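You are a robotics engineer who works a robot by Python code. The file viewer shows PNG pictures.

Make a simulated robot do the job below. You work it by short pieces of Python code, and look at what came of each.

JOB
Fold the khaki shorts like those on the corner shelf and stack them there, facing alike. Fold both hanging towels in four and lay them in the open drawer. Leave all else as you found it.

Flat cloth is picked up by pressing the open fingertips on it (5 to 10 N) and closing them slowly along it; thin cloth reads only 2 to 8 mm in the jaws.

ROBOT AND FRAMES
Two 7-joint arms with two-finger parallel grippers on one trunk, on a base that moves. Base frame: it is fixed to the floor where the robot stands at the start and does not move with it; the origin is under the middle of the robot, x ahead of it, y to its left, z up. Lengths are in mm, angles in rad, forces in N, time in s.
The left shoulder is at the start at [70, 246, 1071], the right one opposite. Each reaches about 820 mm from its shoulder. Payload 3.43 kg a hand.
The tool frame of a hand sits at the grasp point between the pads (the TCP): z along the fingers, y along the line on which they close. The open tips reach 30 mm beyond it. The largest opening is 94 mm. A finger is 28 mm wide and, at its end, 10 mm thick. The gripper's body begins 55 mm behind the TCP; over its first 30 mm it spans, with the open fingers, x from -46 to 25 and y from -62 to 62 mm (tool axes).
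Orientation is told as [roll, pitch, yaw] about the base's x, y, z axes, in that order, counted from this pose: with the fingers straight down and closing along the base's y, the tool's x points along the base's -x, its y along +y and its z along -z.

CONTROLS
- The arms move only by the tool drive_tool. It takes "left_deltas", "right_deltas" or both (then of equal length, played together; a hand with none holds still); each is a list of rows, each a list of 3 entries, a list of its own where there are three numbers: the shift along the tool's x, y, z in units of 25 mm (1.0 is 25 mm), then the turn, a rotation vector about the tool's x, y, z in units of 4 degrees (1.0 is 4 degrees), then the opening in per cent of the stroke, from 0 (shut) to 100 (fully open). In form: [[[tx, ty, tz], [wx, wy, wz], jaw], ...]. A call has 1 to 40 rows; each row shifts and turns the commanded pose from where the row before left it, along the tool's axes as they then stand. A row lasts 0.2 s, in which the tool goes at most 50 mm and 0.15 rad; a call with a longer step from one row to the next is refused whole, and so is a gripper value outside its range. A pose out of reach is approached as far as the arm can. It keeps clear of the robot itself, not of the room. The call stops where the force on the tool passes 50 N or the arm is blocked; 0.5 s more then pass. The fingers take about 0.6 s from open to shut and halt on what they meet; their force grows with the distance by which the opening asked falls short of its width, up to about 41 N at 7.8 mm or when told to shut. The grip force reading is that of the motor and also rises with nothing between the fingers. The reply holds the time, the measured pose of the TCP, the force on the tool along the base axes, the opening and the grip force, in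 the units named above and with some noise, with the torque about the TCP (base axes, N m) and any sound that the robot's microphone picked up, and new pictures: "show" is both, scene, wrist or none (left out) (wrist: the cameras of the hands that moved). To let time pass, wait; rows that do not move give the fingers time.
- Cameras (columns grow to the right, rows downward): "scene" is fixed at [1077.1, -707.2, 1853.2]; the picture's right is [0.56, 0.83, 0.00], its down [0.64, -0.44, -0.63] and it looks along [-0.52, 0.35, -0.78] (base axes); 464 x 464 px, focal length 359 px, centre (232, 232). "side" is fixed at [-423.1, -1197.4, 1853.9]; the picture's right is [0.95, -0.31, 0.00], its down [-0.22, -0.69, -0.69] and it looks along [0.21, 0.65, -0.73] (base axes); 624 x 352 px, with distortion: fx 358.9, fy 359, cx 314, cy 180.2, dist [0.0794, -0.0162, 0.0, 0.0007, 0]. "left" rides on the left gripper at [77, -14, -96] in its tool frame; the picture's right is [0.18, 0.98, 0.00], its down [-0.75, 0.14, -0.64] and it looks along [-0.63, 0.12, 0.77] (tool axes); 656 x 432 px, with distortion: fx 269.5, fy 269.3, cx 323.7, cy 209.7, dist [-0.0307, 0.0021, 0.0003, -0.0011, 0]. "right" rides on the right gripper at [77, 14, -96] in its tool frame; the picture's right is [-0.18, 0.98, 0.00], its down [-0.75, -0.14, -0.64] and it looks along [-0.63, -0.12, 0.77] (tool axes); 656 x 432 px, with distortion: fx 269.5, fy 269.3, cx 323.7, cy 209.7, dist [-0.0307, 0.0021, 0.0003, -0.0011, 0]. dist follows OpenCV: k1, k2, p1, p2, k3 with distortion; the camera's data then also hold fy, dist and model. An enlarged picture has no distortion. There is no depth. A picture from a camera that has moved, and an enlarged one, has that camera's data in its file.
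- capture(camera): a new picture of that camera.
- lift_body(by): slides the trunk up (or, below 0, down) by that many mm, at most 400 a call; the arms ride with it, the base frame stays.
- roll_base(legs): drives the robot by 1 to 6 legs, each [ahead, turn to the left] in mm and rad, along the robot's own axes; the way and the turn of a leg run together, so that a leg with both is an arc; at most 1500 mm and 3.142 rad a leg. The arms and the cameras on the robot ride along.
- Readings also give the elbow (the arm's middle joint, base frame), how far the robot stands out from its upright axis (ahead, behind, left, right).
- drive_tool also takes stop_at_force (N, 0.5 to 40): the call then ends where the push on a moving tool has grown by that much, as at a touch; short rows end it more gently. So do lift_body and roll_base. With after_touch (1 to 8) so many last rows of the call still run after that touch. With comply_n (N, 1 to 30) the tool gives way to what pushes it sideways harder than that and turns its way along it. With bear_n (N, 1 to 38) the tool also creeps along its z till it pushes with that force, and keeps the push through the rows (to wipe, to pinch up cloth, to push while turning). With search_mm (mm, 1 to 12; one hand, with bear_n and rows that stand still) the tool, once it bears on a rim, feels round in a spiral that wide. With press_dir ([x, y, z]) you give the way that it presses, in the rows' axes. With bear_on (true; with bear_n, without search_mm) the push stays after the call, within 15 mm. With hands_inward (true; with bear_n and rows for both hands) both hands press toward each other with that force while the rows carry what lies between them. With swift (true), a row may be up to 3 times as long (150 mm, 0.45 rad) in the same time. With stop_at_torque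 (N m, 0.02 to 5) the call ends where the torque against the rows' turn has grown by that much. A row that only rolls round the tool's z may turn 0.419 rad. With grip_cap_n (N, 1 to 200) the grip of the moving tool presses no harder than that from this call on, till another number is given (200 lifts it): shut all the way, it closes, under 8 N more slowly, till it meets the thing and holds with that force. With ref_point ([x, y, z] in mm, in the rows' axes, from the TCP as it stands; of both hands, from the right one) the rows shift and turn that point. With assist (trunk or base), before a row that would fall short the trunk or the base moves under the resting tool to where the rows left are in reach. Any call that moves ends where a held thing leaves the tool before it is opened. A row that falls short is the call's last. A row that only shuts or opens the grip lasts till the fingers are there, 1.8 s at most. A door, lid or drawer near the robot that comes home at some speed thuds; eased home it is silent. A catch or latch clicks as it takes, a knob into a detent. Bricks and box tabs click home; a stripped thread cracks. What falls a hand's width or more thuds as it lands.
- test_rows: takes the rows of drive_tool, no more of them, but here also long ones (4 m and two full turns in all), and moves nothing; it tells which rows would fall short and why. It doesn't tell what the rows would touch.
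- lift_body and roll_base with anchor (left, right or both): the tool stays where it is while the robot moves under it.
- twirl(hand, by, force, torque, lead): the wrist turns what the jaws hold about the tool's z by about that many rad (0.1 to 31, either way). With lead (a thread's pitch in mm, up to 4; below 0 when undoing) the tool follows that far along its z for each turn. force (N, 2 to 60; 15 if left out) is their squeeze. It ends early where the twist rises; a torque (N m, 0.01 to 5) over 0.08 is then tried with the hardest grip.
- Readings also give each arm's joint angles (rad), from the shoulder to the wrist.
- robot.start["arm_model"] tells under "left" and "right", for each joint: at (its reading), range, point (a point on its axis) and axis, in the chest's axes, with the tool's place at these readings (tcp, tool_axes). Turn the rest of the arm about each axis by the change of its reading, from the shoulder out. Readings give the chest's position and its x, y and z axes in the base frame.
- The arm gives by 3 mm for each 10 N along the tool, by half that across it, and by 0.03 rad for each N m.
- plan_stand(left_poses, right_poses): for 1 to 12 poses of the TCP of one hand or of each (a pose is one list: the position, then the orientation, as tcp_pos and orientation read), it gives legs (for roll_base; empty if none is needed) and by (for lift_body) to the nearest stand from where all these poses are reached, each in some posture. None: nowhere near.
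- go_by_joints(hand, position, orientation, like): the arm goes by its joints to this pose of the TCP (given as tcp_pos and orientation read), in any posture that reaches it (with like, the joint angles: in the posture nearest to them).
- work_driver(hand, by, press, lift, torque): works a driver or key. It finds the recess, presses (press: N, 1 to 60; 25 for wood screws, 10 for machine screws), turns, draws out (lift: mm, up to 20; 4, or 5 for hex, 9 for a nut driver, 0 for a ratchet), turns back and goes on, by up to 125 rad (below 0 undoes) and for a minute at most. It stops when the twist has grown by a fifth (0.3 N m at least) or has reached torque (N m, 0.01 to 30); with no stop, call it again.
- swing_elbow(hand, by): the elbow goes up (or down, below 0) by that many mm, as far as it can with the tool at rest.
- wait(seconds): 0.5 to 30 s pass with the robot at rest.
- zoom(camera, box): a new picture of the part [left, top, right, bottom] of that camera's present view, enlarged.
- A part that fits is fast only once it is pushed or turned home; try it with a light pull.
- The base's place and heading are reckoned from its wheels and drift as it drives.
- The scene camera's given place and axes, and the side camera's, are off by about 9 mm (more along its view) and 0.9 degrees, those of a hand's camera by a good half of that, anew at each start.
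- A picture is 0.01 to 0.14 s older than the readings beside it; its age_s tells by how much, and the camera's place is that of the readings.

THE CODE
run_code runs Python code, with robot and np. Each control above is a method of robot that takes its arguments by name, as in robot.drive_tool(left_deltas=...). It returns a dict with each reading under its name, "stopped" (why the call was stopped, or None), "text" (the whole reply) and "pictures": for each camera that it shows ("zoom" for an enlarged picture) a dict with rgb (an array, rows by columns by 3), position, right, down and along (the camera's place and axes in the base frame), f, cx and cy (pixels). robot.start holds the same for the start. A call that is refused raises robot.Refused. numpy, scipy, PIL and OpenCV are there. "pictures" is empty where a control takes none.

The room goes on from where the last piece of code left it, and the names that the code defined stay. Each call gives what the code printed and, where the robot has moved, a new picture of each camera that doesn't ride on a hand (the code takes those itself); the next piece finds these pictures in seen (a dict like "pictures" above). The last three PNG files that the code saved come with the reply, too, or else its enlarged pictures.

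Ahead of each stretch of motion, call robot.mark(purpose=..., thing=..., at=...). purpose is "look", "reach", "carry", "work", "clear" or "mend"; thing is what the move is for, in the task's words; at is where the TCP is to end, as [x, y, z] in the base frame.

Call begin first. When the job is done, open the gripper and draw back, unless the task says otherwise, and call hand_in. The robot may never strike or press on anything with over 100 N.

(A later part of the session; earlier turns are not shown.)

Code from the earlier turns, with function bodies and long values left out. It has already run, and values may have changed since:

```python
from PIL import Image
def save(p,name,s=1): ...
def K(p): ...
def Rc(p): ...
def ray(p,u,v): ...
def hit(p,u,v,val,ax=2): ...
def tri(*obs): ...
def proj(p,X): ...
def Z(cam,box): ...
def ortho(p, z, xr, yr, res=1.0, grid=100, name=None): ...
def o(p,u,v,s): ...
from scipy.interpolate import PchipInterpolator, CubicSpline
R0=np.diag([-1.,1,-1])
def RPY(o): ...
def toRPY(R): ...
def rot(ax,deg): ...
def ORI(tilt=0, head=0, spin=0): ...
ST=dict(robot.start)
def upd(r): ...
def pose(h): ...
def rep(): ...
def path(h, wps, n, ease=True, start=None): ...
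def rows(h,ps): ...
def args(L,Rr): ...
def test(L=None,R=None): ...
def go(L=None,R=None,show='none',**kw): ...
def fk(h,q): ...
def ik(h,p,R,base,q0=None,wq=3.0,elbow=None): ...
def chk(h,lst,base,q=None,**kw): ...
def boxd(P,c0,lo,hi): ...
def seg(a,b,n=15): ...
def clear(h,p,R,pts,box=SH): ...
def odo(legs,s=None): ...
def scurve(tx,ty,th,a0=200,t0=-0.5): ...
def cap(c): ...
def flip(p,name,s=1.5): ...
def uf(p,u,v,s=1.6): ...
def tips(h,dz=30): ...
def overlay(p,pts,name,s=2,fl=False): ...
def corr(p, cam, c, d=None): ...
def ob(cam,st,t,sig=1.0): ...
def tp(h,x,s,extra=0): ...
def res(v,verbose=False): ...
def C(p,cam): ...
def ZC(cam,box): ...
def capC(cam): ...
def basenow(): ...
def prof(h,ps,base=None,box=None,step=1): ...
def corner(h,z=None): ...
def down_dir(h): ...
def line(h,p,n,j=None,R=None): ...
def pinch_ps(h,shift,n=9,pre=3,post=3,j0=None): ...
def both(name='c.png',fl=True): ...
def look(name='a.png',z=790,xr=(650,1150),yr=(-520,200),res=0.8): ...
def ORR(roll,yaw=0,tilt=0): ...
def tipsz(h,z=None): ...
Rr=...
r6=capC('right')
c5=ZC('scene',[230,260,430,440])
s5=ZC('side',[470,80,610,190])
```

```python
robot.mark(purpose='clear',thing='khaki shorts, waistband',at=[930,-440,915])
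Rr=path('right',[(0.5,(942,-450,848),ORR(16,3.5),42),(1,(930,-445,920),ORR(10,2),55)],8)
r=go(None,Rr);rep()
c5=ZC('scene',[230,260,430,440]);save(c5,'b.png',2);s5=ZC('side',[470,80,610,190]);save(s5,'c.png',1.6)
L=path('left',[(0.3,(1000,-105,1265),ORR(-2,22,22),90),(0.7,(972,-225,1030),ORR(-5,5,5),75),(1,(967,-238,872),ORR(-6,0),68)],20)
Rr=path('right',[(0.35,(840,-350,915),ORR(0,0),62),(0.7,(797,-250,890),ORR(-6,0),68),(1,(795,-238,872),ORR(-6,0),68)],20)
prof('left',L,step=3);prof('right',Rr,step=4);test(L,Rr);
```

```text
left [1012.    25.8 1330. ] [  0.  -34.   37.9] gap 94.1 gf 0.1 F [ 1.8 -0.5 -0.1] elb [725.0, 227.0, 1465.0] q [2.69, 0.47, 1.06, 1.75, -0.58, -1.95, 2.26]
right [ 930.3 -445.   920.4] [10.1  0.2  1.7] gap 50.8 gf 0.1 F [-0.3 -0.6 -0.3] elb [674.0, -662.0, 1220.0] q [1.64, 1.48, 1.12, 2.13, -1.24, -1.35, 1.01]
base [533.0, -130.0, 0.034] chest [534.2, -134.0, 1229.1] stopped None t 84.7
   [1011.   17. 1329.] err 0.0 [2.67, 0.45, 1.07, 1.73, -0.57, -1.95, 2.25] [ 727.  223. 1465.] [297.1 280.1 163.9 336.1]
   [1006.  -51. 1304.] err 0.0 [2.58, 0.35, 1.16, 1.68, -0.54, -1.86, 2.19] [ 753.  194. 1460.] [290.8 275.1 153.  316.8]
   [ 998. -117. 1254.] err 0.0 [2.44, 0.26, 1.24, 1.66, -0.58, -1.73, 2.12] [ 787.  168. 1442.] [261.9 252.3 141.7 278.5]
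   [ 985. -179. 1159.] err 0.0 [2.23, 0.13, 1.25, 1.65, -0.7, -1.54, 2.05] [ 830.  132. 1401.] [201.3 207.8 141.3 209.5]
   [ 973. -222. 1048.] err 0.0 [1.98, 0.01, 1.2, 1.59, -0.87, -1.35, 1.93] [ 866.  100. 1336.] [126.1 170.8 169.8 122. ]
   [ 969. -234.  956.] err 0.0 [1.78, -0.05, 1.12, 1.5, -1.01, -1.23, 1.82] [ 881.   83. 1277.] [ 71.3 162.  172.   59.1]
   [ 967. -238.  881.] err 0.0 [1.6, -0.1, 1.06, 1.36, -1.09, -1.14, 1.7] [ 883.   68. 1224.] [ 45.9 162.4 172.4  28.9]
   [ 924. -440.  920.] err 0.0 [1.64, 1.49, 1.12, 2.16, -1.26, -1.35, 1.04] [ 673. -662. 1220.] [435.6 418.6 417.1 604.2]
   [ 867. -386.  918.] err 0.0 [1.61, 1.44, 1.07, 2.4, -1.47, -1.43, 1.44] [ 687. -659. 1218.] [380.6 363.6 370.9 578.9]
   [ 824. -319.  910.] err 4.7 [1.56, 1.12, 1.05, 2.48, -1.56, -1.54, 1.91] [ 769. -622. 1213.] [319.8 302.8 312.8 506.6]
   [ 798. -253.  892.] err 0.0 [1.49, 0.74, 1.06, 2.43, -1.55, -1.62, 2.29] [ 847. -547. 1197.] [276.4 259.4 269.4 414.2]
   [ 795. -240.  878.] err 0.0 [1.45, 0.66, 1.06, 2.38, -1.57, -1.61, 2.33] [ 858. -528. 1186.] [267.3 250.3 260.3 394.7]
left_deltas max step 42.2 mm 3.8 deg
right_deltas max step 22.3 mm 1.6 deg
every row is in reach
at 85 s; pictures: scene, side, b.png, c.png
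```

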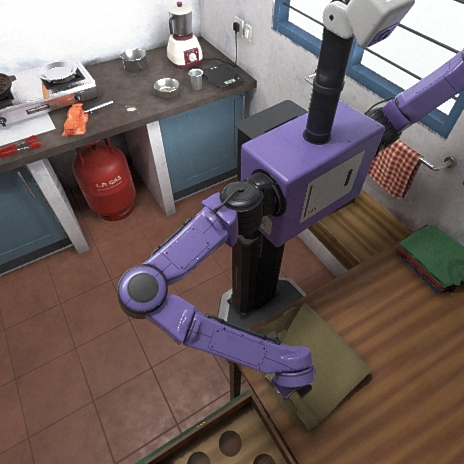

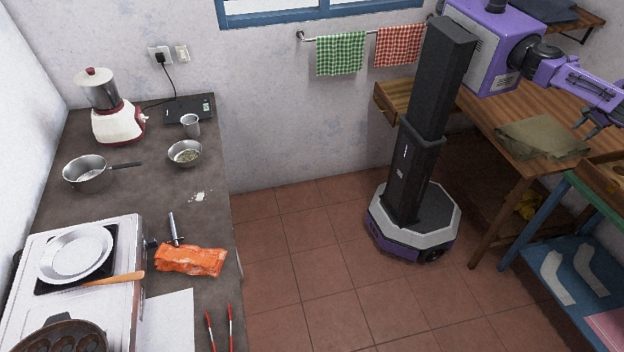

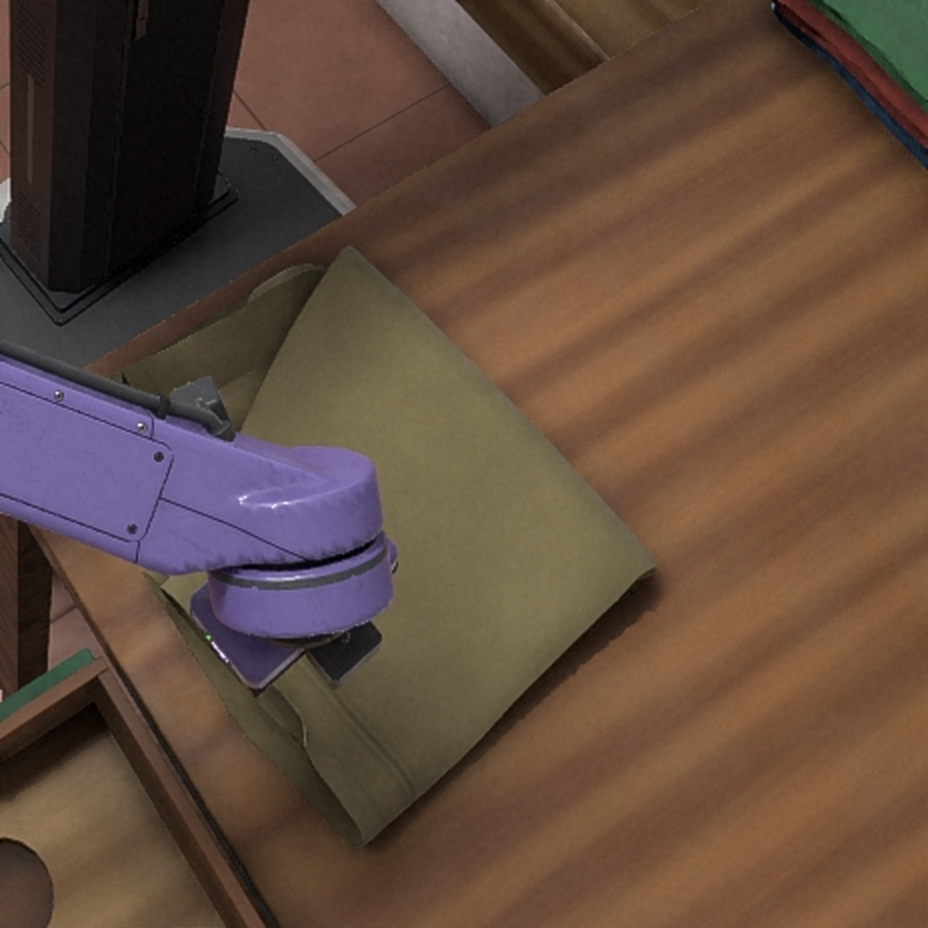

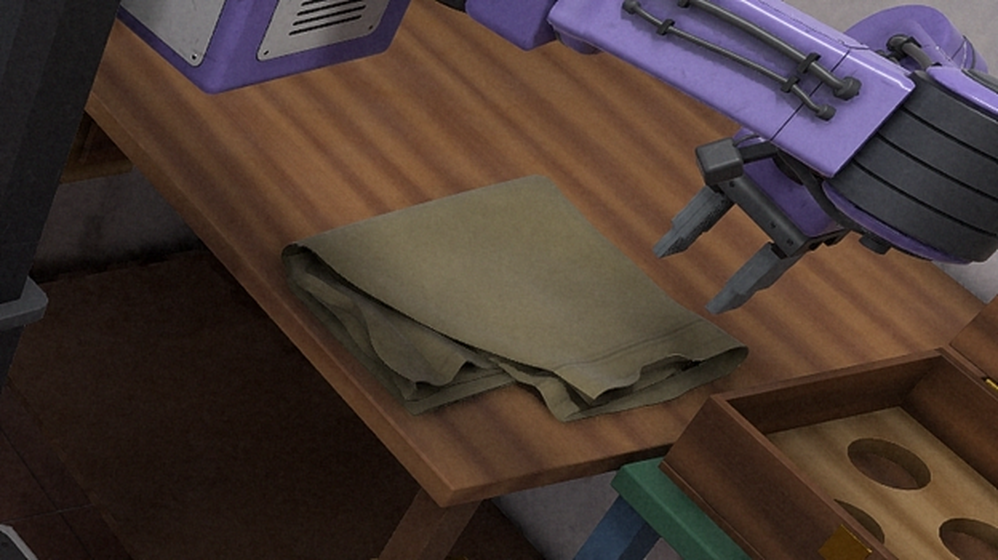

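```python
def pair(M,psi,roll,hs=86):
    d=np.array([np.cos(np.radians(psi)),np.sin(np.radians(psi)),0]);M=np.array(M,float);R=ORR(roll,psi)
    return (M+hs*d,R),(M-hs*d,R)
SHF=(np.array([1011,1,1098.]),[0,0,-22],[335,400,2]);STK=(np.array([1036,15,1098.]),[0,0,0],[290,330,40])
def wall_gap(P): P=np.atleast_2d(P);return (400-0.0776*(P[:,0]-724)-P[:,1]).min()
def sim(h,lst,q):
    for (p,R),base in lst:
        q,e,pts=ik(h,p,R,base,q)
        print(h[0],p.round(),'err %.0f'%e,[round(float(a),2) for a in q],'elb',pts[3].round(),np.minimum(clear(h,p,R,pts,SHF),clear(h,p,R,pts,STK)).round(),'wall',round(wall_gap(pts[3:6])-65))
    return q
b0=basenow();b1=(b0[0]+20,b0[1]+3,0.30,b0[3])
way=[((881,-238,872),0,-6,b0),((881,-255,816),0,-6,b0),((915,-285,900),8,-6,b0),((950,-280,1000),20,-10,b0),((990,-240,1130),40,-20,b0),((1030,-170,1280),60,-35,b0),((1060,-110,1400),72,-45,b0),
     ((1057,32,1400),87,-45,b1),((1150,150,1385),87,-60,b1),((1240,182,1345),87,-70,b1),((1150,188,1240),87,-70,b1),((1062,193,1160),87,-68,b1),((990,197,1185),87,-68,b1)]
qL=sim('left',[(pair(M,a,r_)[0],b) for M,a,r_,b in way],[1.6,-0.1,1.06,1.36,-1.09,-1.14,1.7])
qR=sim('right',[(pair(M,a,r_)[1],b) for M,a,r_,b in way],[1.45,0.66,1.06,2.38,-1.57,-1.61,2.33])
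```

```text
l [ 967. -238.  872.] err 0 [1.58, -0.11, 1.06, 1.34, -1.1, -1.14, 1.68] elb [ 883.   67. 1218.] [ 59. 159. 169.  45.] wall 256
l [ 967. -255.  816.] err 0 [1.43, -0.21, 1.01, 1.15, -1.15, -1.09, 1.61] elb [ 871.   38. 1175.] [ 55. 185. 195.  38.] wall 285
l [1000. -273.  900.] err 0 [1.57, -0.23, 1.11, 1.11, -0.98, -1.24, 1.73] elb [ 874.   32. 1216.] [ 77. 190. 200.  60.] wall 291
l [1031. -251. 1000.] err 0 [1.78, -0.09, 1.19, 1.25, -0.87, -1.29, 1.92] elb [ 880.   72. 1277.] [100. 171. 175.  88.] wall 251
l [1056. -185. 1130.] err 0 [2.06, 0.21, 1.22, 1.52, -0.84, -1.23, 2.22] elb [ 854.  156. 1357.] [160. 163. 132. 178.] wall 169
l [1073.  -96. 1280.] err 0 [2.36, 0.49, 1.22, 1.68, -0.87, -1.24, 2.51] elb [ 787.  234. 1413.] [260. 243. 154. 283.] wall 96
l [1087.  -28. 1400.] err 0 [2.54, 0.57, 1.22, 1.57, -0.84, -1.36, 2.6] elb [ 745.  253. 1436.] [351. 339. 247. 346.] wall 80
l [1062.  118. 1400.] err 0 [2.53, 0.57, 1.23, 1.56, -0.84, -1.36, 2.58] elb [ 658.  299. 1436.] [365. 348. 247. 393.] wall 41
l [1155.  236. 1385.] err 0 [2.31, 0.67, 1.21, 1.37, -1.15, -0.95, 2.23] elb [ 680.  332. 1386.] [299. 283. 220. 334.] wall 7
l [1245.  268. 1345.] err 0 [2.07, 0.53, 1.24, 1.06, -1.27, -0.6, 2.0] elb [ 738.  311. 1347.] [219. 207. 171. 254.] wall 7
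l [1155.  274. 1240.] err 0 [1.95, 0.95, 1.3, 1.68, -1.93, -0.58, 2.51] elb [ 657.  387. 1293.] [137. 120.  66. 273.] wall -47
l [1067.  279. 1160.] err 0 [1.83, 1.25, 1.29, 2.04, -2.23, -0.6, 2.69] elb [ 580.  413. 1252.] [142. 125.   4. 316.] wall -67
l [ 995.  283. 1185.] err 0 [1.9, 1.52, 1.33, 2.27, -2.05, -0.68, 2.53] elb [ 506.  413. 1237.] [217. 200.  77. 384.] wall -61
r [ 795. -238.  872.] err 0 [1.44, 0.65, 1.05, 2.36, -1.58, -1.61, 2.33] elb [ 859. -525. 1182.] [260. 243. 253. 389.] wall 548
r [ 795. -255.  816.] err 0 [1.32, 0.68, 0.98, 2.26, -1.78, -1.51, 2.25] elb [ 848. -532. 1154.] [280. 263. 273. 403.] wall 565
r [ 830. -297.  900.] err 0 [1.54, 0.94, 1.05, 2.43, -1.54, -1.61, 1.94] elb [ 810. -590. 1209.] [286. 269. 279. 463.] wall 604
r [ 869. -309. 1000.] err 0 [1.81, 1.0, 1.18, 2.46, -1.13, -1.83, 1.71] elb [ 797. -600. 1261.] [282. 265. 272. 482.] wall 603
r [ 924. -295. 1130.] err 0 [2.1, 0.86, 1.34, 2.3, -0.74, -2.11, 1.44] elb [ 805. -572. 1329.] [299. 282. 255. 483.] wall 568
r [ 987. -244. 1280.] err 0 [2.26, 0.61, 1.5, 1.97, -0.65, -2.34, 1.11] elb [ 814. -513. 1389.] [341. 324. 262. 477.] wall 512
r [1033. -192. 1400.] err 0 [2.27, 0.39, 1.68, 1.59, -0.79, -2.42, 0.78] elb [ 827. -453. 1411.] [401. 384. 306. 461.] wall 471
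r [1052.  -54. 1400.] err 0 [2.27, 0.38, 1.68, 1.58, -0.79, -2.42, 0.78] elb [ 921. -359. 1411.] [363. 353. 254. 373.] wall 367
r [1145.   64. 1385.] err 0 [2.15, -0.01, 1.54, 1.08, -1.42, -1.99, 0.42] elb [ 916. -243. 1387.] [279. 282. 220. 276.] wall 242
r [1235.   96. 1345.] err 0 [2.02, -0.2, 1.35, 0.7, -1.75, -1.57, 0.2] elb [ 910. -190. 1345.] [208. 207. 171. 208.] wall 204
r [1145.  102. 1240.] err 0 [2.04, -0.09, 1.23, 1.27, -1.65, -1.83, 0.75] elb [ 926. -219. 1350.] [135. 118.  66. 192.] wall 205
r [1057.  107. 1160.] err 0 [2.05, -0.18, 1.16, 1.5, -1.49, -1.98, 1.11] elb [ 913. -197. 1349.] [139. 122.   1. 176.] wall 206
r [ 985.  111. 1185.] err 0 [2.2, -0.26, 1.22, 1.59, -1.25, -2.1, 1.26] elb [ 880. -183. 1383.] [209. 197.  73. 221.] wall 208
at 85 s; pictures: none, as the robot has not moved
```

```python
robot.mark(purpose='reach',thing='folded khaki shorts, at the fold',at=[967,-238,820])
L=path('left',[(0.3,(1000,-105,1265),ORR(-2,22,22),90),(0.7,(972,-222,1030),ORR(-5,5,5),75),(1,(967,-233,862),ORR(-6,0),68)],20)
Rr=path('right',[(0.35,(850,-345,905),ORR(0,0),62),(0.7,(800,-250,880),ORR(-6,0),68),(1,(795,-233,862),ORR(-6,0),68)],20)
r=go(L,Rr);rep()
l6=capC('left');r6=capC('right')
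overlay(l6,tipsz('left',790),'a.png',1.6,True);overlay(r6,tipsz('right',790),'b.png',1.6,True)
a=ortho(l6,800,(880,1080),(-330,-130),0.4,grid=20);b=ortho(r6,800,(700,900),(-330,-130),0.4,grid=20)
im=Image.new('RGB',(a.width*2,a.height));im.paste(a,(0,0));im.paste(b,(a.width,0));im.save('c.png')
print(tipsz('left'),tipsz('right'))
```

```text
left [ 967.  -233.   861.9] [-6.1 -0.2  0.1] gap 66.0 gf 0.1 F [0.2 0.  0. ] elb [883.0, 70.0, 1211.0] q [1.56, -0.1, 1.05, 1.35, -1.13, -1.12, 1.68]
right [ 795.4 -232.8  861.6] [-5.8  0.   0. ] gap 62.7 gf 0.1 F [0.3 0.2 0.7] elb [860.0, -520.0, 1173.0] q [1.4, 0.63, 1.06, 2.33, -1.61, -1.6, 2.33]
base [533.0, -130.0, 0.034] chest [534.4, -133.8, 1229.8] stopped None t 89.2
[array([ 981.2, -268.9,  836.1]), array([ 953.2, -269. ,  836. ]), array([ 981.1, -203.3,  829.1]), array([ 953.1, -203.3,  829. ])] [array([ 809.4, -267. ,  835.4]), array([ 781.4, -267. ,  835.4]), array([ 809.4, -204.6,  829.1]), array([ 781.4, -204.6,  829.1])]
at 89 s; pictures: scene, side, a.png, b.png, c.png
```

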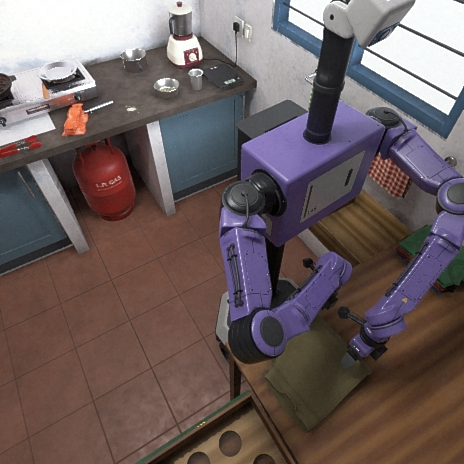

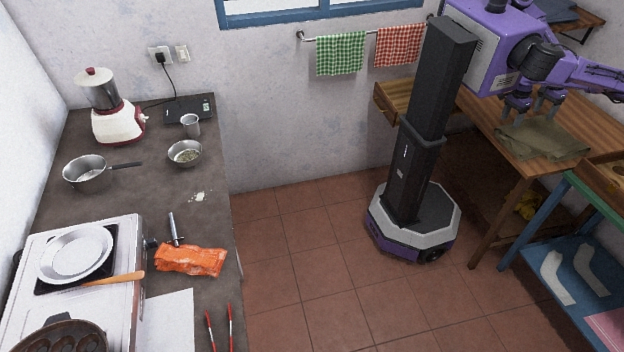

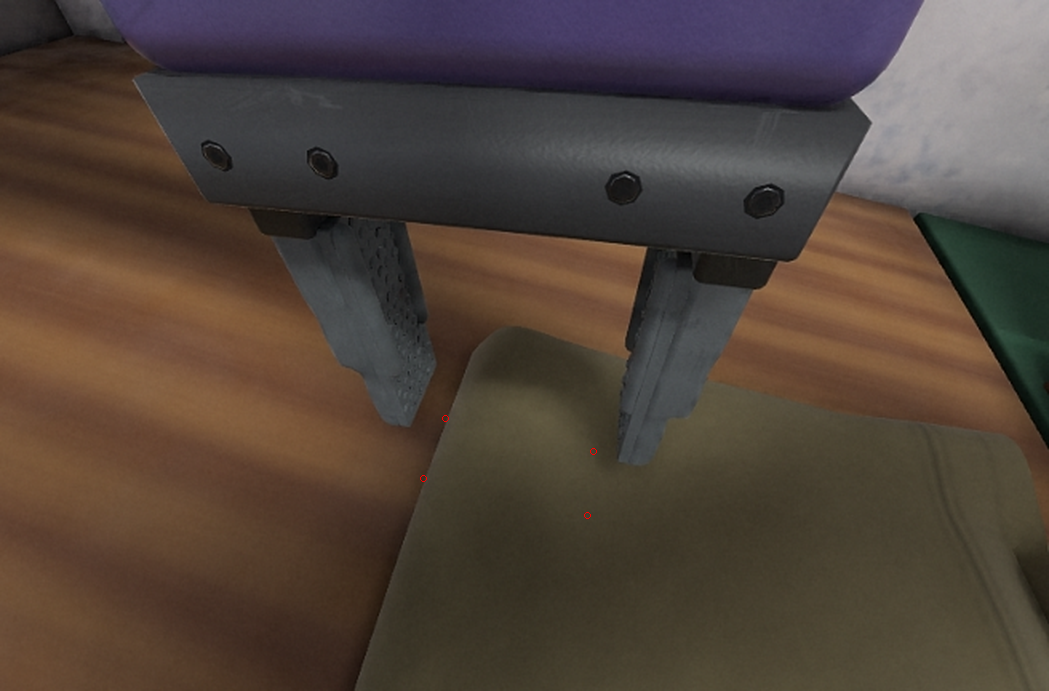

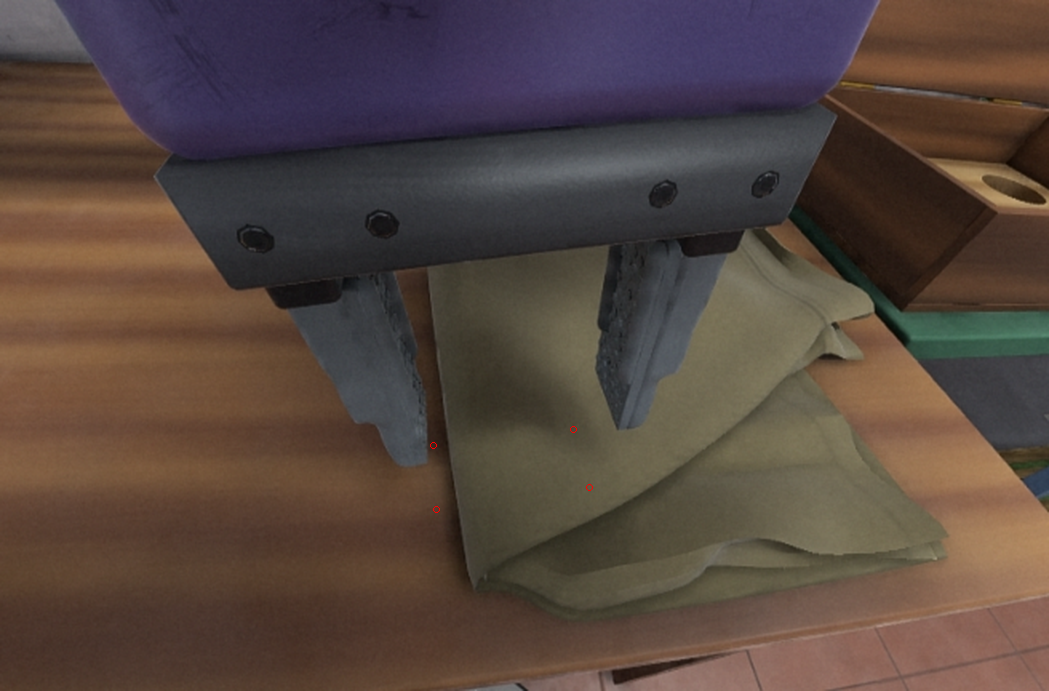

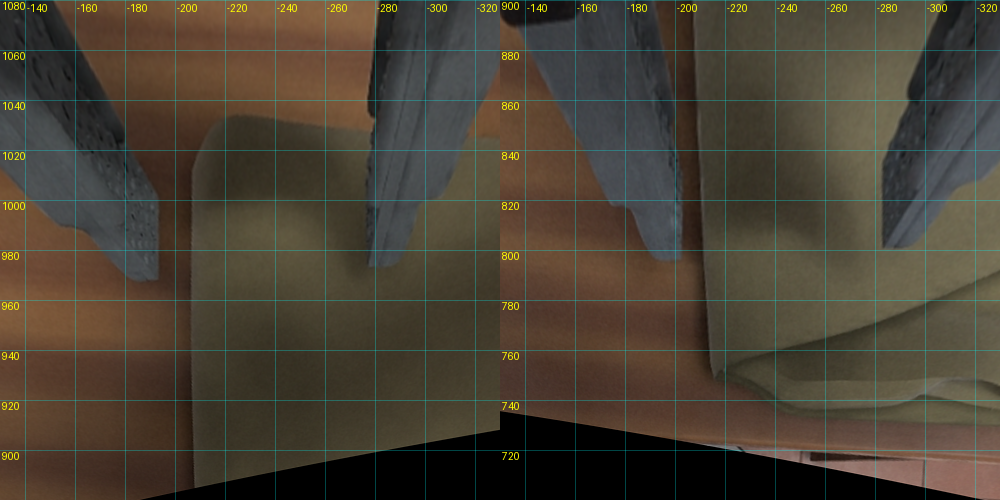

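```python
r=go(line('left',(967,-230.5,811),11),line('right',(796,-232,811),11),stop_at_force=5);rep()
l6,r6=both('a.png')
robot.mark(purpose='work',thing='folded khaki shorts, pinch the fold',at=[967,-248,818])
r=go(pinch_ps('left',(0,-18,0),n=10,pre=4),pinch_ps('right',(0,-18,0),n=10,pre=4),bear_n=8,press_dir=down_dir('right'));rep()
l6,r6=both('b.png');save(ZC('side',[480,100,590,185]),'c.png',1.6)
```

```text
STOPPED: stopped in row 11 (left hand): the force on the tool changed by as much as was asked; the commanded pose now lies on the row's line, as far along as the tool got
left [ 967.2 -231.4  815.7] [-6.4 -0.3  0.1] gap 66.0 gf 0.1 F [-0.2  0.8  3. ] elb [878.0, 62.0, 1179.9] q [1.45, -0.13, 1.0, 1.25, -1.2, -1.06, 1.63]
right [ 795.7 -232.5  815.3] [-6.1  0.   0. ] gap 62.7 gf 0.4 F [0.6 0.  3.3] elb [858.0, -510.0, 1146.0] q [1.3, 0.59, 1.01, 2.22, -1.74, -1.53, 2.29]
base [533.0, -130.0, 0.034] chest [533.9, -133.6, 1229.0] stopped stopped in row 11 (left hand): the force on the tool changed by as much as was asked; the commanded pose now lies on the row's line, as far along as the tool got t 92.2
left [ 965.2 -248.9  821.2] [-6.2 -0.1  0.1] gap 12.5 gf 39.9 F [-4.   1.3  9.3] elb [874.0, 45.0, 1180.0] q [1.45, -0.19, 1.01, 1.19, -1.16, -1.08, 1.62]
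right [ 796.2 -249.   818.3] [-6.1 -0.5  0.1] gap 10.9 gf 37.2 F [2.6 2.8 8.6] elb [851.0, -526.0, 1154.0] q [1.32, 0.65, 0.99, 2.25, -1.77, -1.51, 2.26]
base [533.0, -130.0, 0.034] chest [532.4, -132.7, 1229.1] stopped None t 96.3
at 96 s; pictures: scene, side, a.png, b.png, c.png
```

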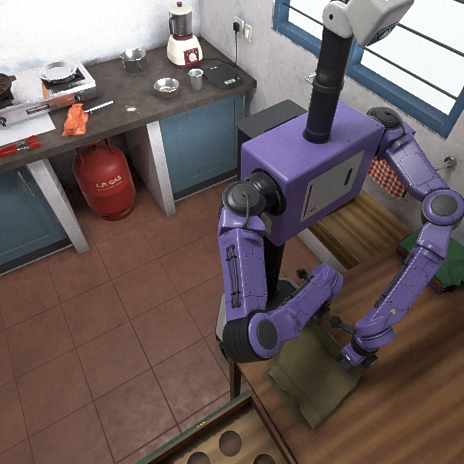

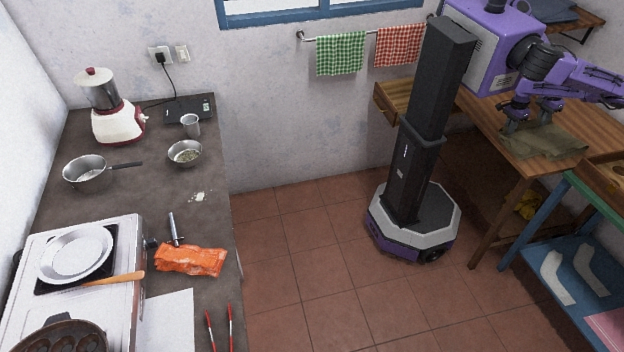

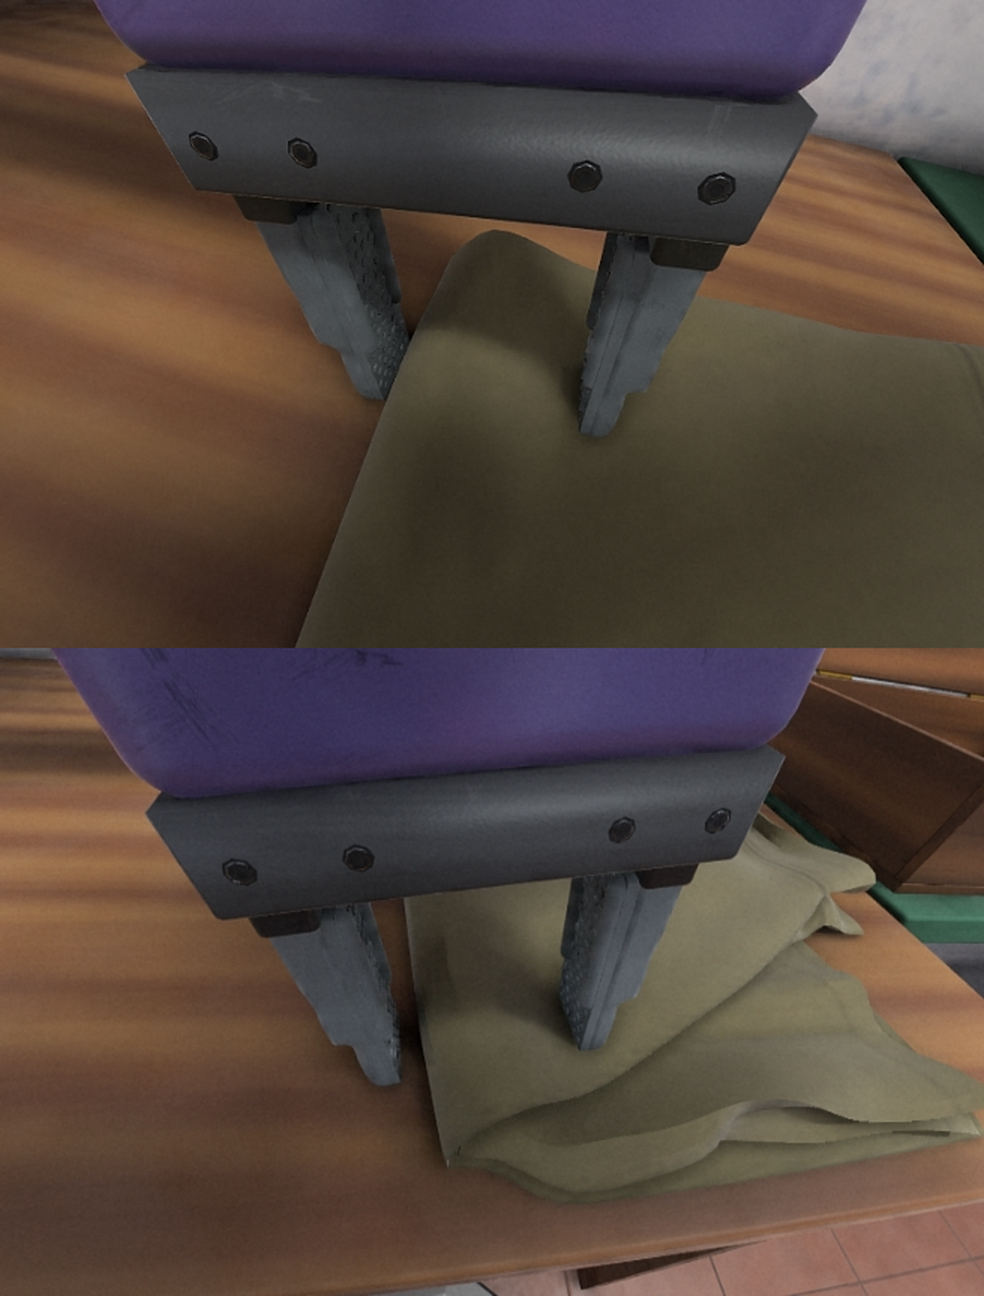

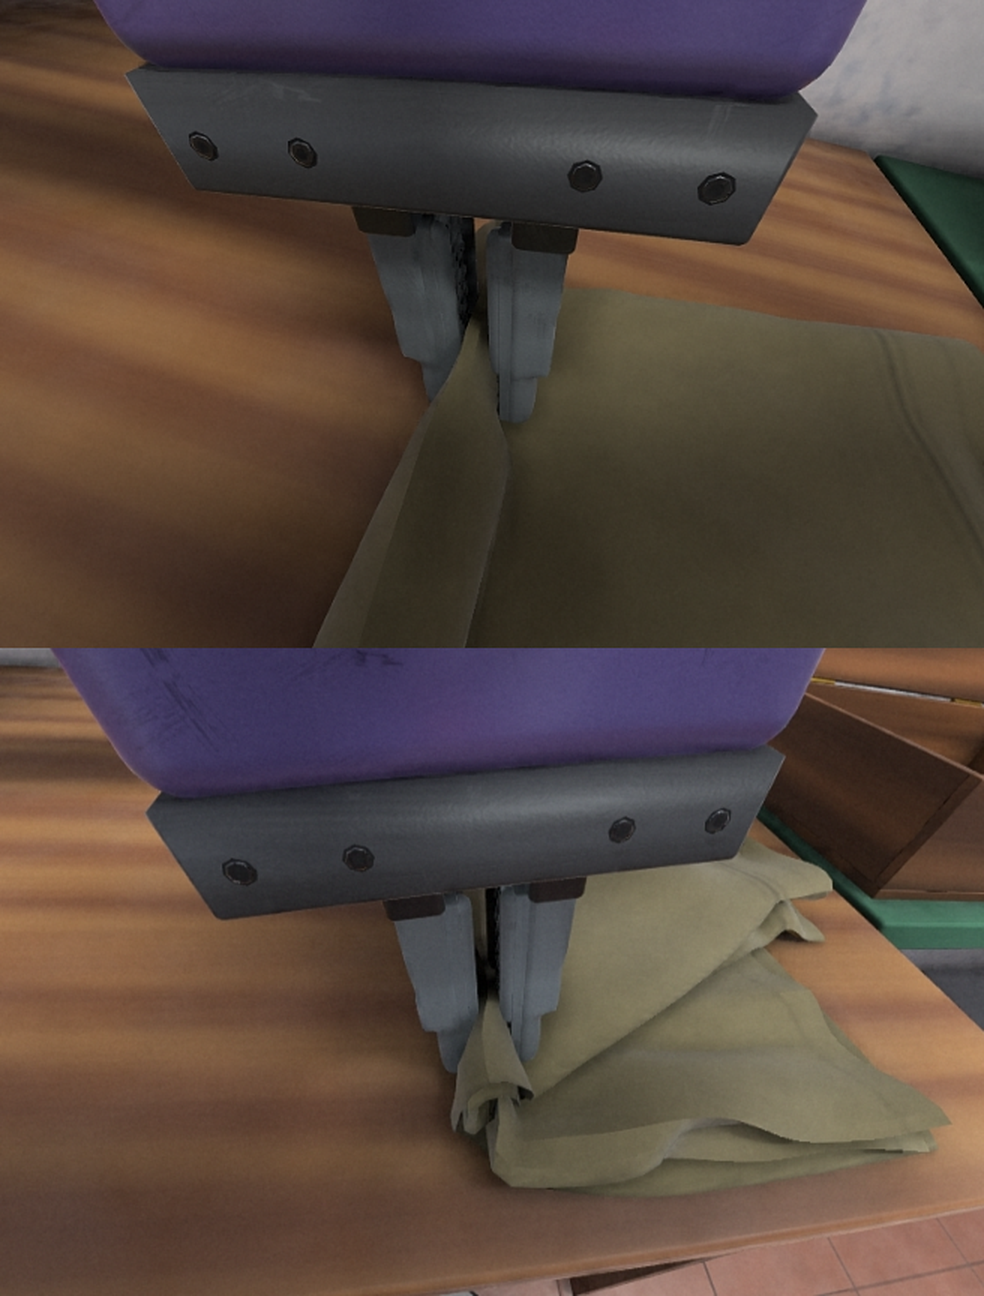

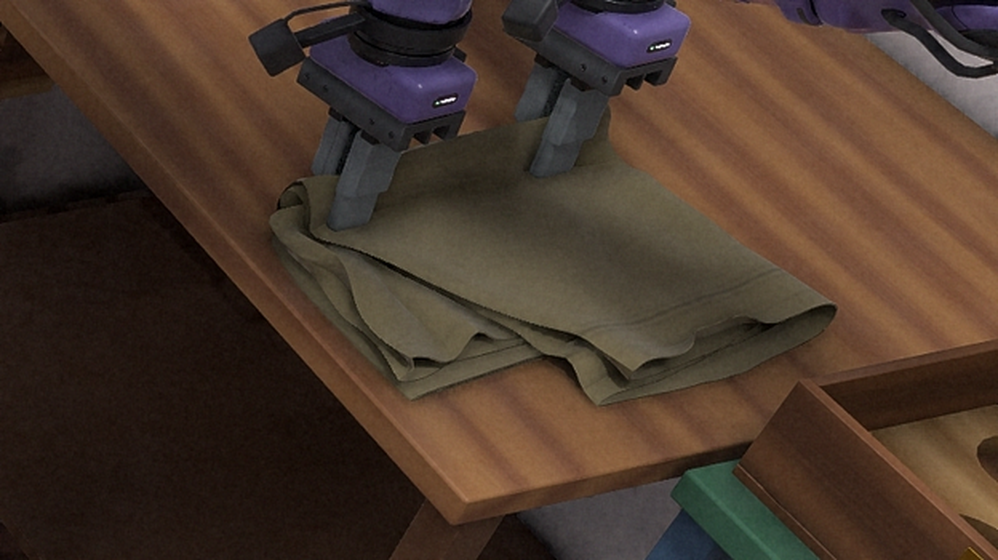

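```python
def pairpath(wps,n,hs=85,start=None,j=0):
    # wps: (t,M,psi,roll)
    if start is None:
        pl,Rl=pose('left');pr,_=pose('right');d=pl-pr
        psi=np.degrees(np.arctan2(d[1],d[0]));Q=rot('z',-psi)@Rl@R0
        start=((pl+pr)/2,psi,np.degrees(np.arctan2(Q[2,1],Q[1,1])))
    ts=np.array([0]+[w[0] for w in wps],float);V=np.array([list(start[0])+[start[1],start[2]]]+[list(w[1])+[w[2],w[3]] for w in wps],float)
    a=min(0.25,3/n);uu=np.linspace(0,1,1001);v=np.minimum(1,np.minimum(uu,1-uu)/a+0.15);s=np.cumsum(v);s=(s-s[0])/(s[-1]-s[0]);u=np.interp(np.arange(1,n+1)/n,uu,s)
    X=PchipInterpolator(ts/ts[-1],V)(np.clip(u,0,1));L=[];Rr=[]
    for x in X:
        l,r_=pair(x[:3],x[3],x[4],hs);L.append((l[0],l[1],j));Rr.append((r_[0],r_[1],j))
    return L,Rr
robot.mark(purpose='carry',thing='folded khaki shorts',at=[1056,-200,1140])
L,Rr=pairpath([(0.3,(912,-275,900),5,-6),(0.63,(950,-280,1010),18,-10),(1,(992,-250,1140),40,-20)],16)
test(L,Rr);r=go(L,Rr);rep()
c5=ZC('scene',[250,240,464,464]);save(c5,'a.png',2);s5=ZC('side',[480,30,624,190]);save(s5,'b.png',1.6)
l6,r6=both('c.png')
```

```text
left_deltas max step 28.7 mm 4.9 deg
right_deltas max step 27.9 mm 4.9 deg
every row is in reach
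left [1060.1 -196.6 1135.5] [-19.6   0.   39.6] gap 11.9 gf 36.6 F [-0.9 -0.2 -2.8] elb [856.0, 144.0, 1356.0] q [2.06, 0.17, 1.24, 1.46, -0.81, -1.26, 2.21]
right [ 930.3 -306.8 1134.9] [-19.5   0.2  39.9] gap 10.2 gf 34.2 F [0.6 1.1 0. ] elb [797.0, -580.0, 1327.0] q [2.11, 0.9, 1.33, 2.29, -0.73, -2.12, 1.4]
base [533.0, -130.0, 0.034] chest [534.7, -134.1, 1229.0] stopped None t 100.1
at 102 s; pictures: scene, side, a.png, b.png, c.png
```

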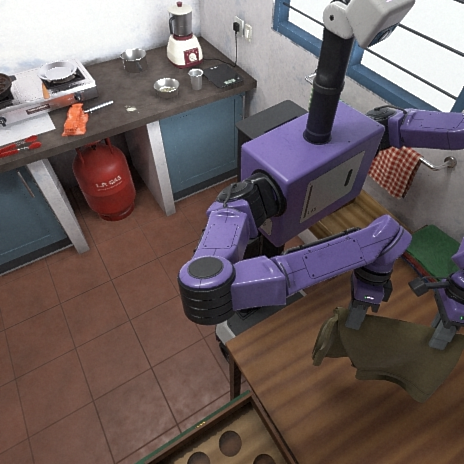

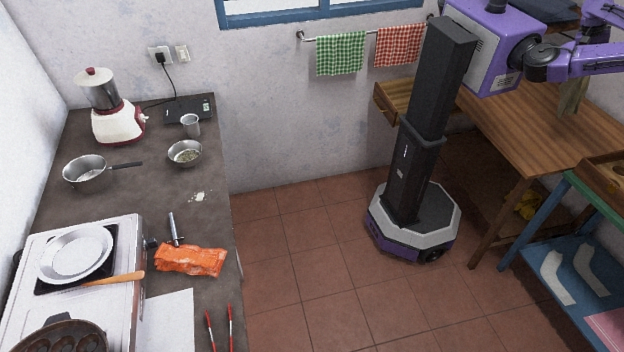

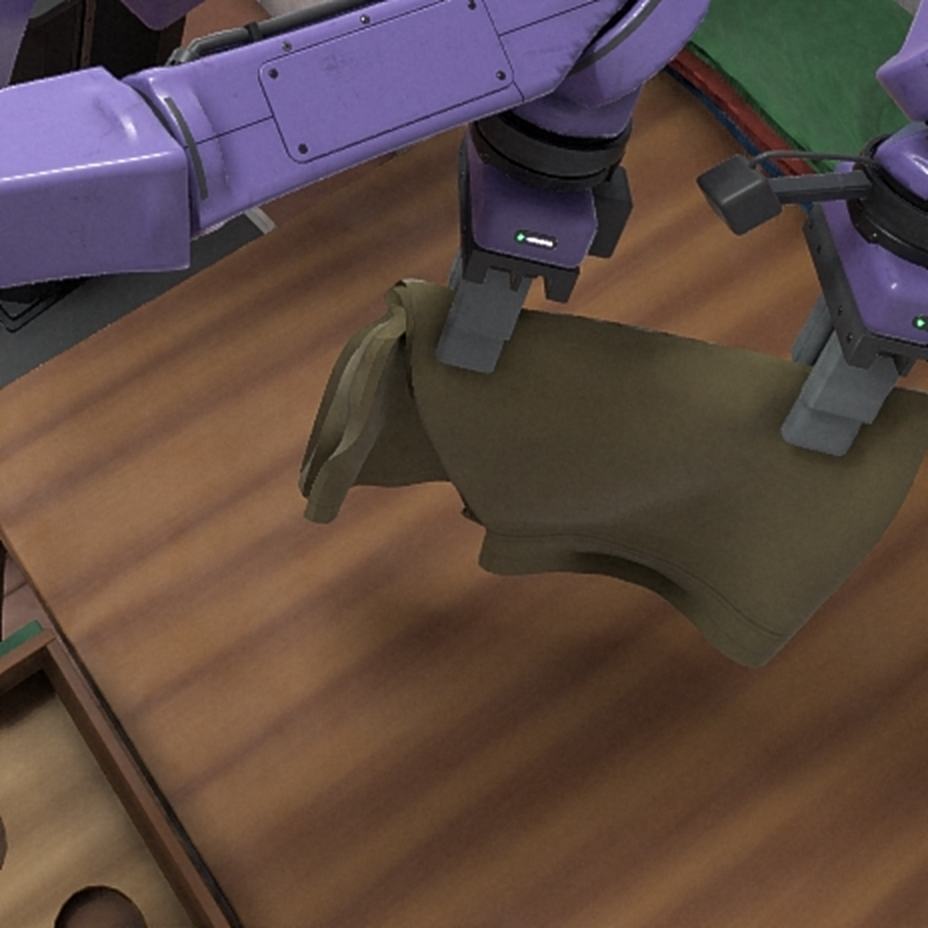

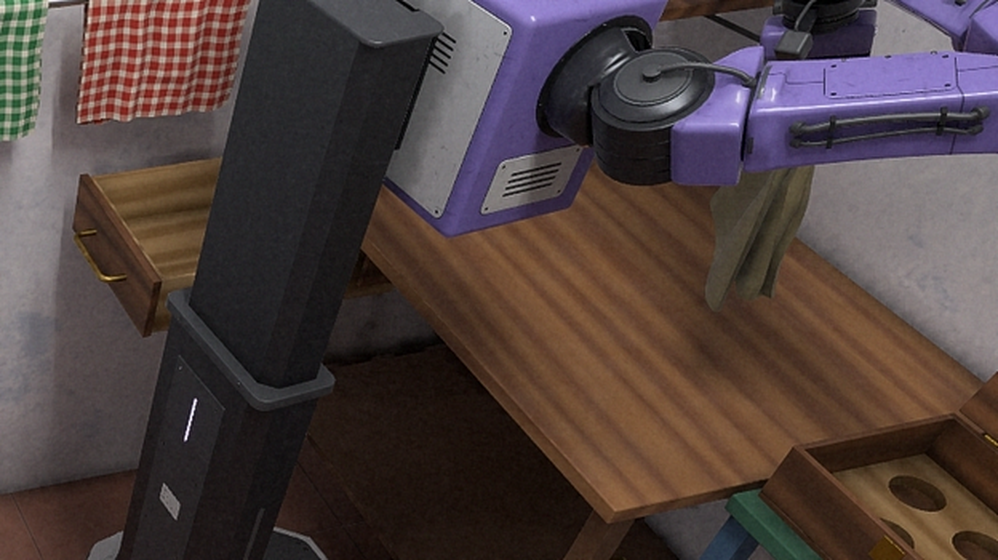

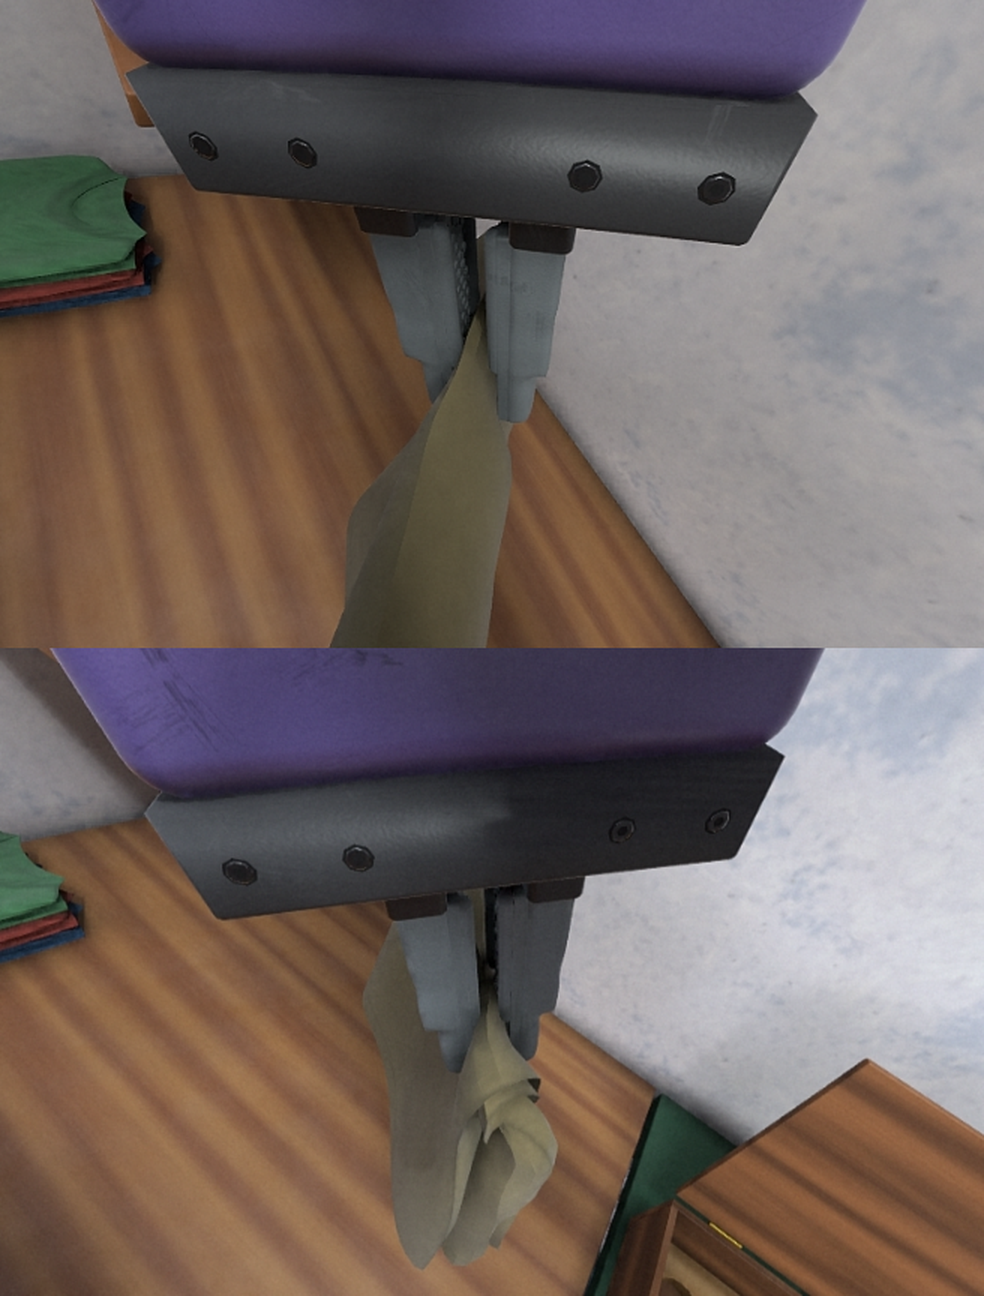

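```python
print('hem corner',tri(o(c5,318,521,2),o(s5,712,310,1.6)))
print('waist outer',tri(o(c5,485,572,2),o(s5,745,298,1.6)),tri(o(c5,485,572,2),o(s5,770,297,1.6)))
print('waist centre',tri(o(c5,755,665,2),o(s5,770,297,1.6)),tri(o(c5,755,665,2),o(s5,800,235,1.6)))
L,Rr=pairpath([(0.5,(1035,-175,1290),58,-40),(1,(1075,-112,1392),71,-55)],14)
test(L,Rr)
b0=basenow();b1=(b0[0]+20,b0[1]+3,0.30,b0[3])
way=[((1035,-175,1290),58,-40,b0),((1075,-112,1392),71,-55,b0),((1071,34,1392),86,-55,b1),((1150,130,1380),87,-65,b1)]
qL=sim('left',[(pair(M,a,r_)[0],b) for M,a,r_,b in way],ST['left_joint angles'])
qR=sim('right',[(pair(M,a,r_)[1],b) for M,a,r_,b in way],ST['right_joint angles'])
```

```text
hem corner (array([ 929.3, -345.3,  893.4]), [12.1, 12.1])
waist outer (array([1016.9, -297.3,  875.3]), [9.0, 9.0]) (array([1020. , -314.2,  895.5]), [16.6, 16.6])
waist centre (array([1157.9, -208.6,  812.2]), [41.2, 41.2]) (array([1146.6, -229.4,  902.6]), [16.7, 16.7])
left_deltas max step 31.9 mm 4.7 deg
right_deltas max step 30.8 mm 4.7 deg
every row is in reach
l [1081. -102. 1290.] err 0 [2.34, 0.52, 1.25, 1.69, -0.96, -1.16, 2.48] elb [ 789.  239. 1408.] [259. 243. 162. 279.] wall 91
l [1103.  -31. 1392.] err 0 [2.5, 0.65, 1.23, 1.69, -1.12, -1.15, 2.64] elb [ 748.  271. 1421.] [323. 307. 232. 328.] wall 62
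l [1077.  120. 1392.] err 0 [2.49, 0.65, 1.23, 1.68, -1.12, -1.15, 2.62] elb [ 654.  317. 1420.] [335. 318. 231. 380.] wall 23
l [1155.  216. 1380.] err 0 [2.3, 0.7, 1.21, 1.48, -1.34, -0.85, 2.37] elb [ 676.  338. 1382.] [282. 265. 210. 329.] wall 1
r [ 989. -248. 1290.] err 0 [2.32, 0.59, 1.46, 1.98, -0.67, -2.36, 1.16] elb [ 808. -508. 1401.] [340. 323. 266. 479.] wall 506
r [1047. -193. 1392.] err 0 [2.25, 0.4, 1.64, 1.69, -1.01, -2.36, 0.79] elb [ 830. -457. 1405.] [370. 353. 291. 451.] wall 464
r [1065.  -52. 1392.] err 0 [2.25, 0.4, 1.64, 1.68, -1.01, -2.36, 0.79] elb [ 925. -363. 1406.] [338. 323. 238. 362.] wall 361
r [1145.   44. 1380.] err 0 [2.13, 0.09, 1.54, 1.27, -1.51, -2.02, 0.5] elb [ 929. -271. 1383.] [269. 264. 210. 279.] wall 263
at 103 s; pictures: scene, side
```

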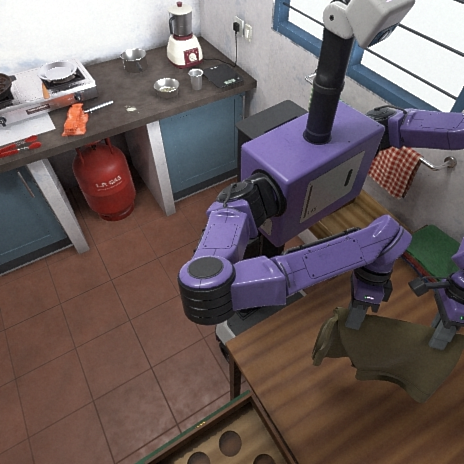

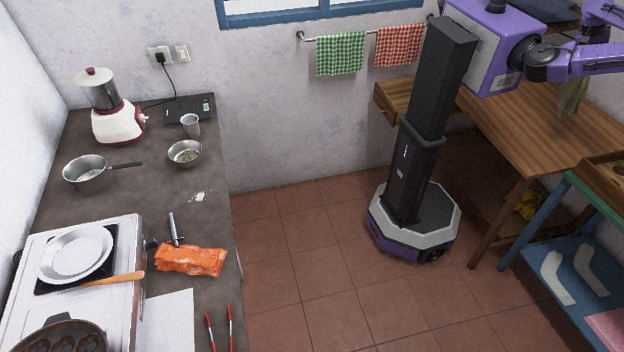

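```python
robot.mark(purpose='carry',thing='folded khaki shorts',at=[1103,-31,1398])
L,Rr=pairpath([(0.5,(1035,-178,1290),58,-40),(1,(1078,-112,1398),71,-55)],14)
r=go(L,Rr);rep()
r=upd(robot.swing_elbow(hand='left',by=70));rep()
s5=ZC('side',[480,0,624,110]);save(s5,'b.png',1.6)
l6,r6=both('c.png')
```

```text
left [1104.1  -30.7 1397.6] [-55.    0.2  71.4] gap 11.6 gf 34.4 F [ 0.1 -0.2 -2.8] elb [743.0, 267.0, 1430.0] q [2.54, 0.63, 1.19, 1.67, -1.09, -1.13, 2.62]
right [1050.1 -190.5 1397.7] [-54.9   0.2  70.8] gap 9.9 gf 32.9 F [0.7 0.9 0.4] elb [838.0, -450.0, 1398.0] q [2.2, 0.38, 1.7, 1.66, -1.0, -2.44, 0.81]
base [533.0, -130.0, 0.034] chest [534.6, -134.0, 1229.8] stopped None t 106.3
left [1104.4  -30.5 1397.1] [-55.    0.2  71.4] gap 11.6 gf 34.8 F [ 0.3  0.1 -3. ] elb [679.0, 208.0, 1493.0] q [2.91, 0.38, 0.68, 1.67, -0.68, -0.74, 2.3]
right [1050.  -189.8 1397.3] [-55.1   0.3  71.3] gap 9.9 gf 32.4 F [1.6 0.8 0.9] elb [839.0, -451.0, 1397.0] q [2.2, 0.38, 1.71, 1.66, -1.01, -2.44, 0.81]
base [533.0, -130.0, 0.034] chest [534.8, -133.6, 1229.6] stopped None t 108.0
at 109 s; pictures: scene, side, b.png, c.png
```

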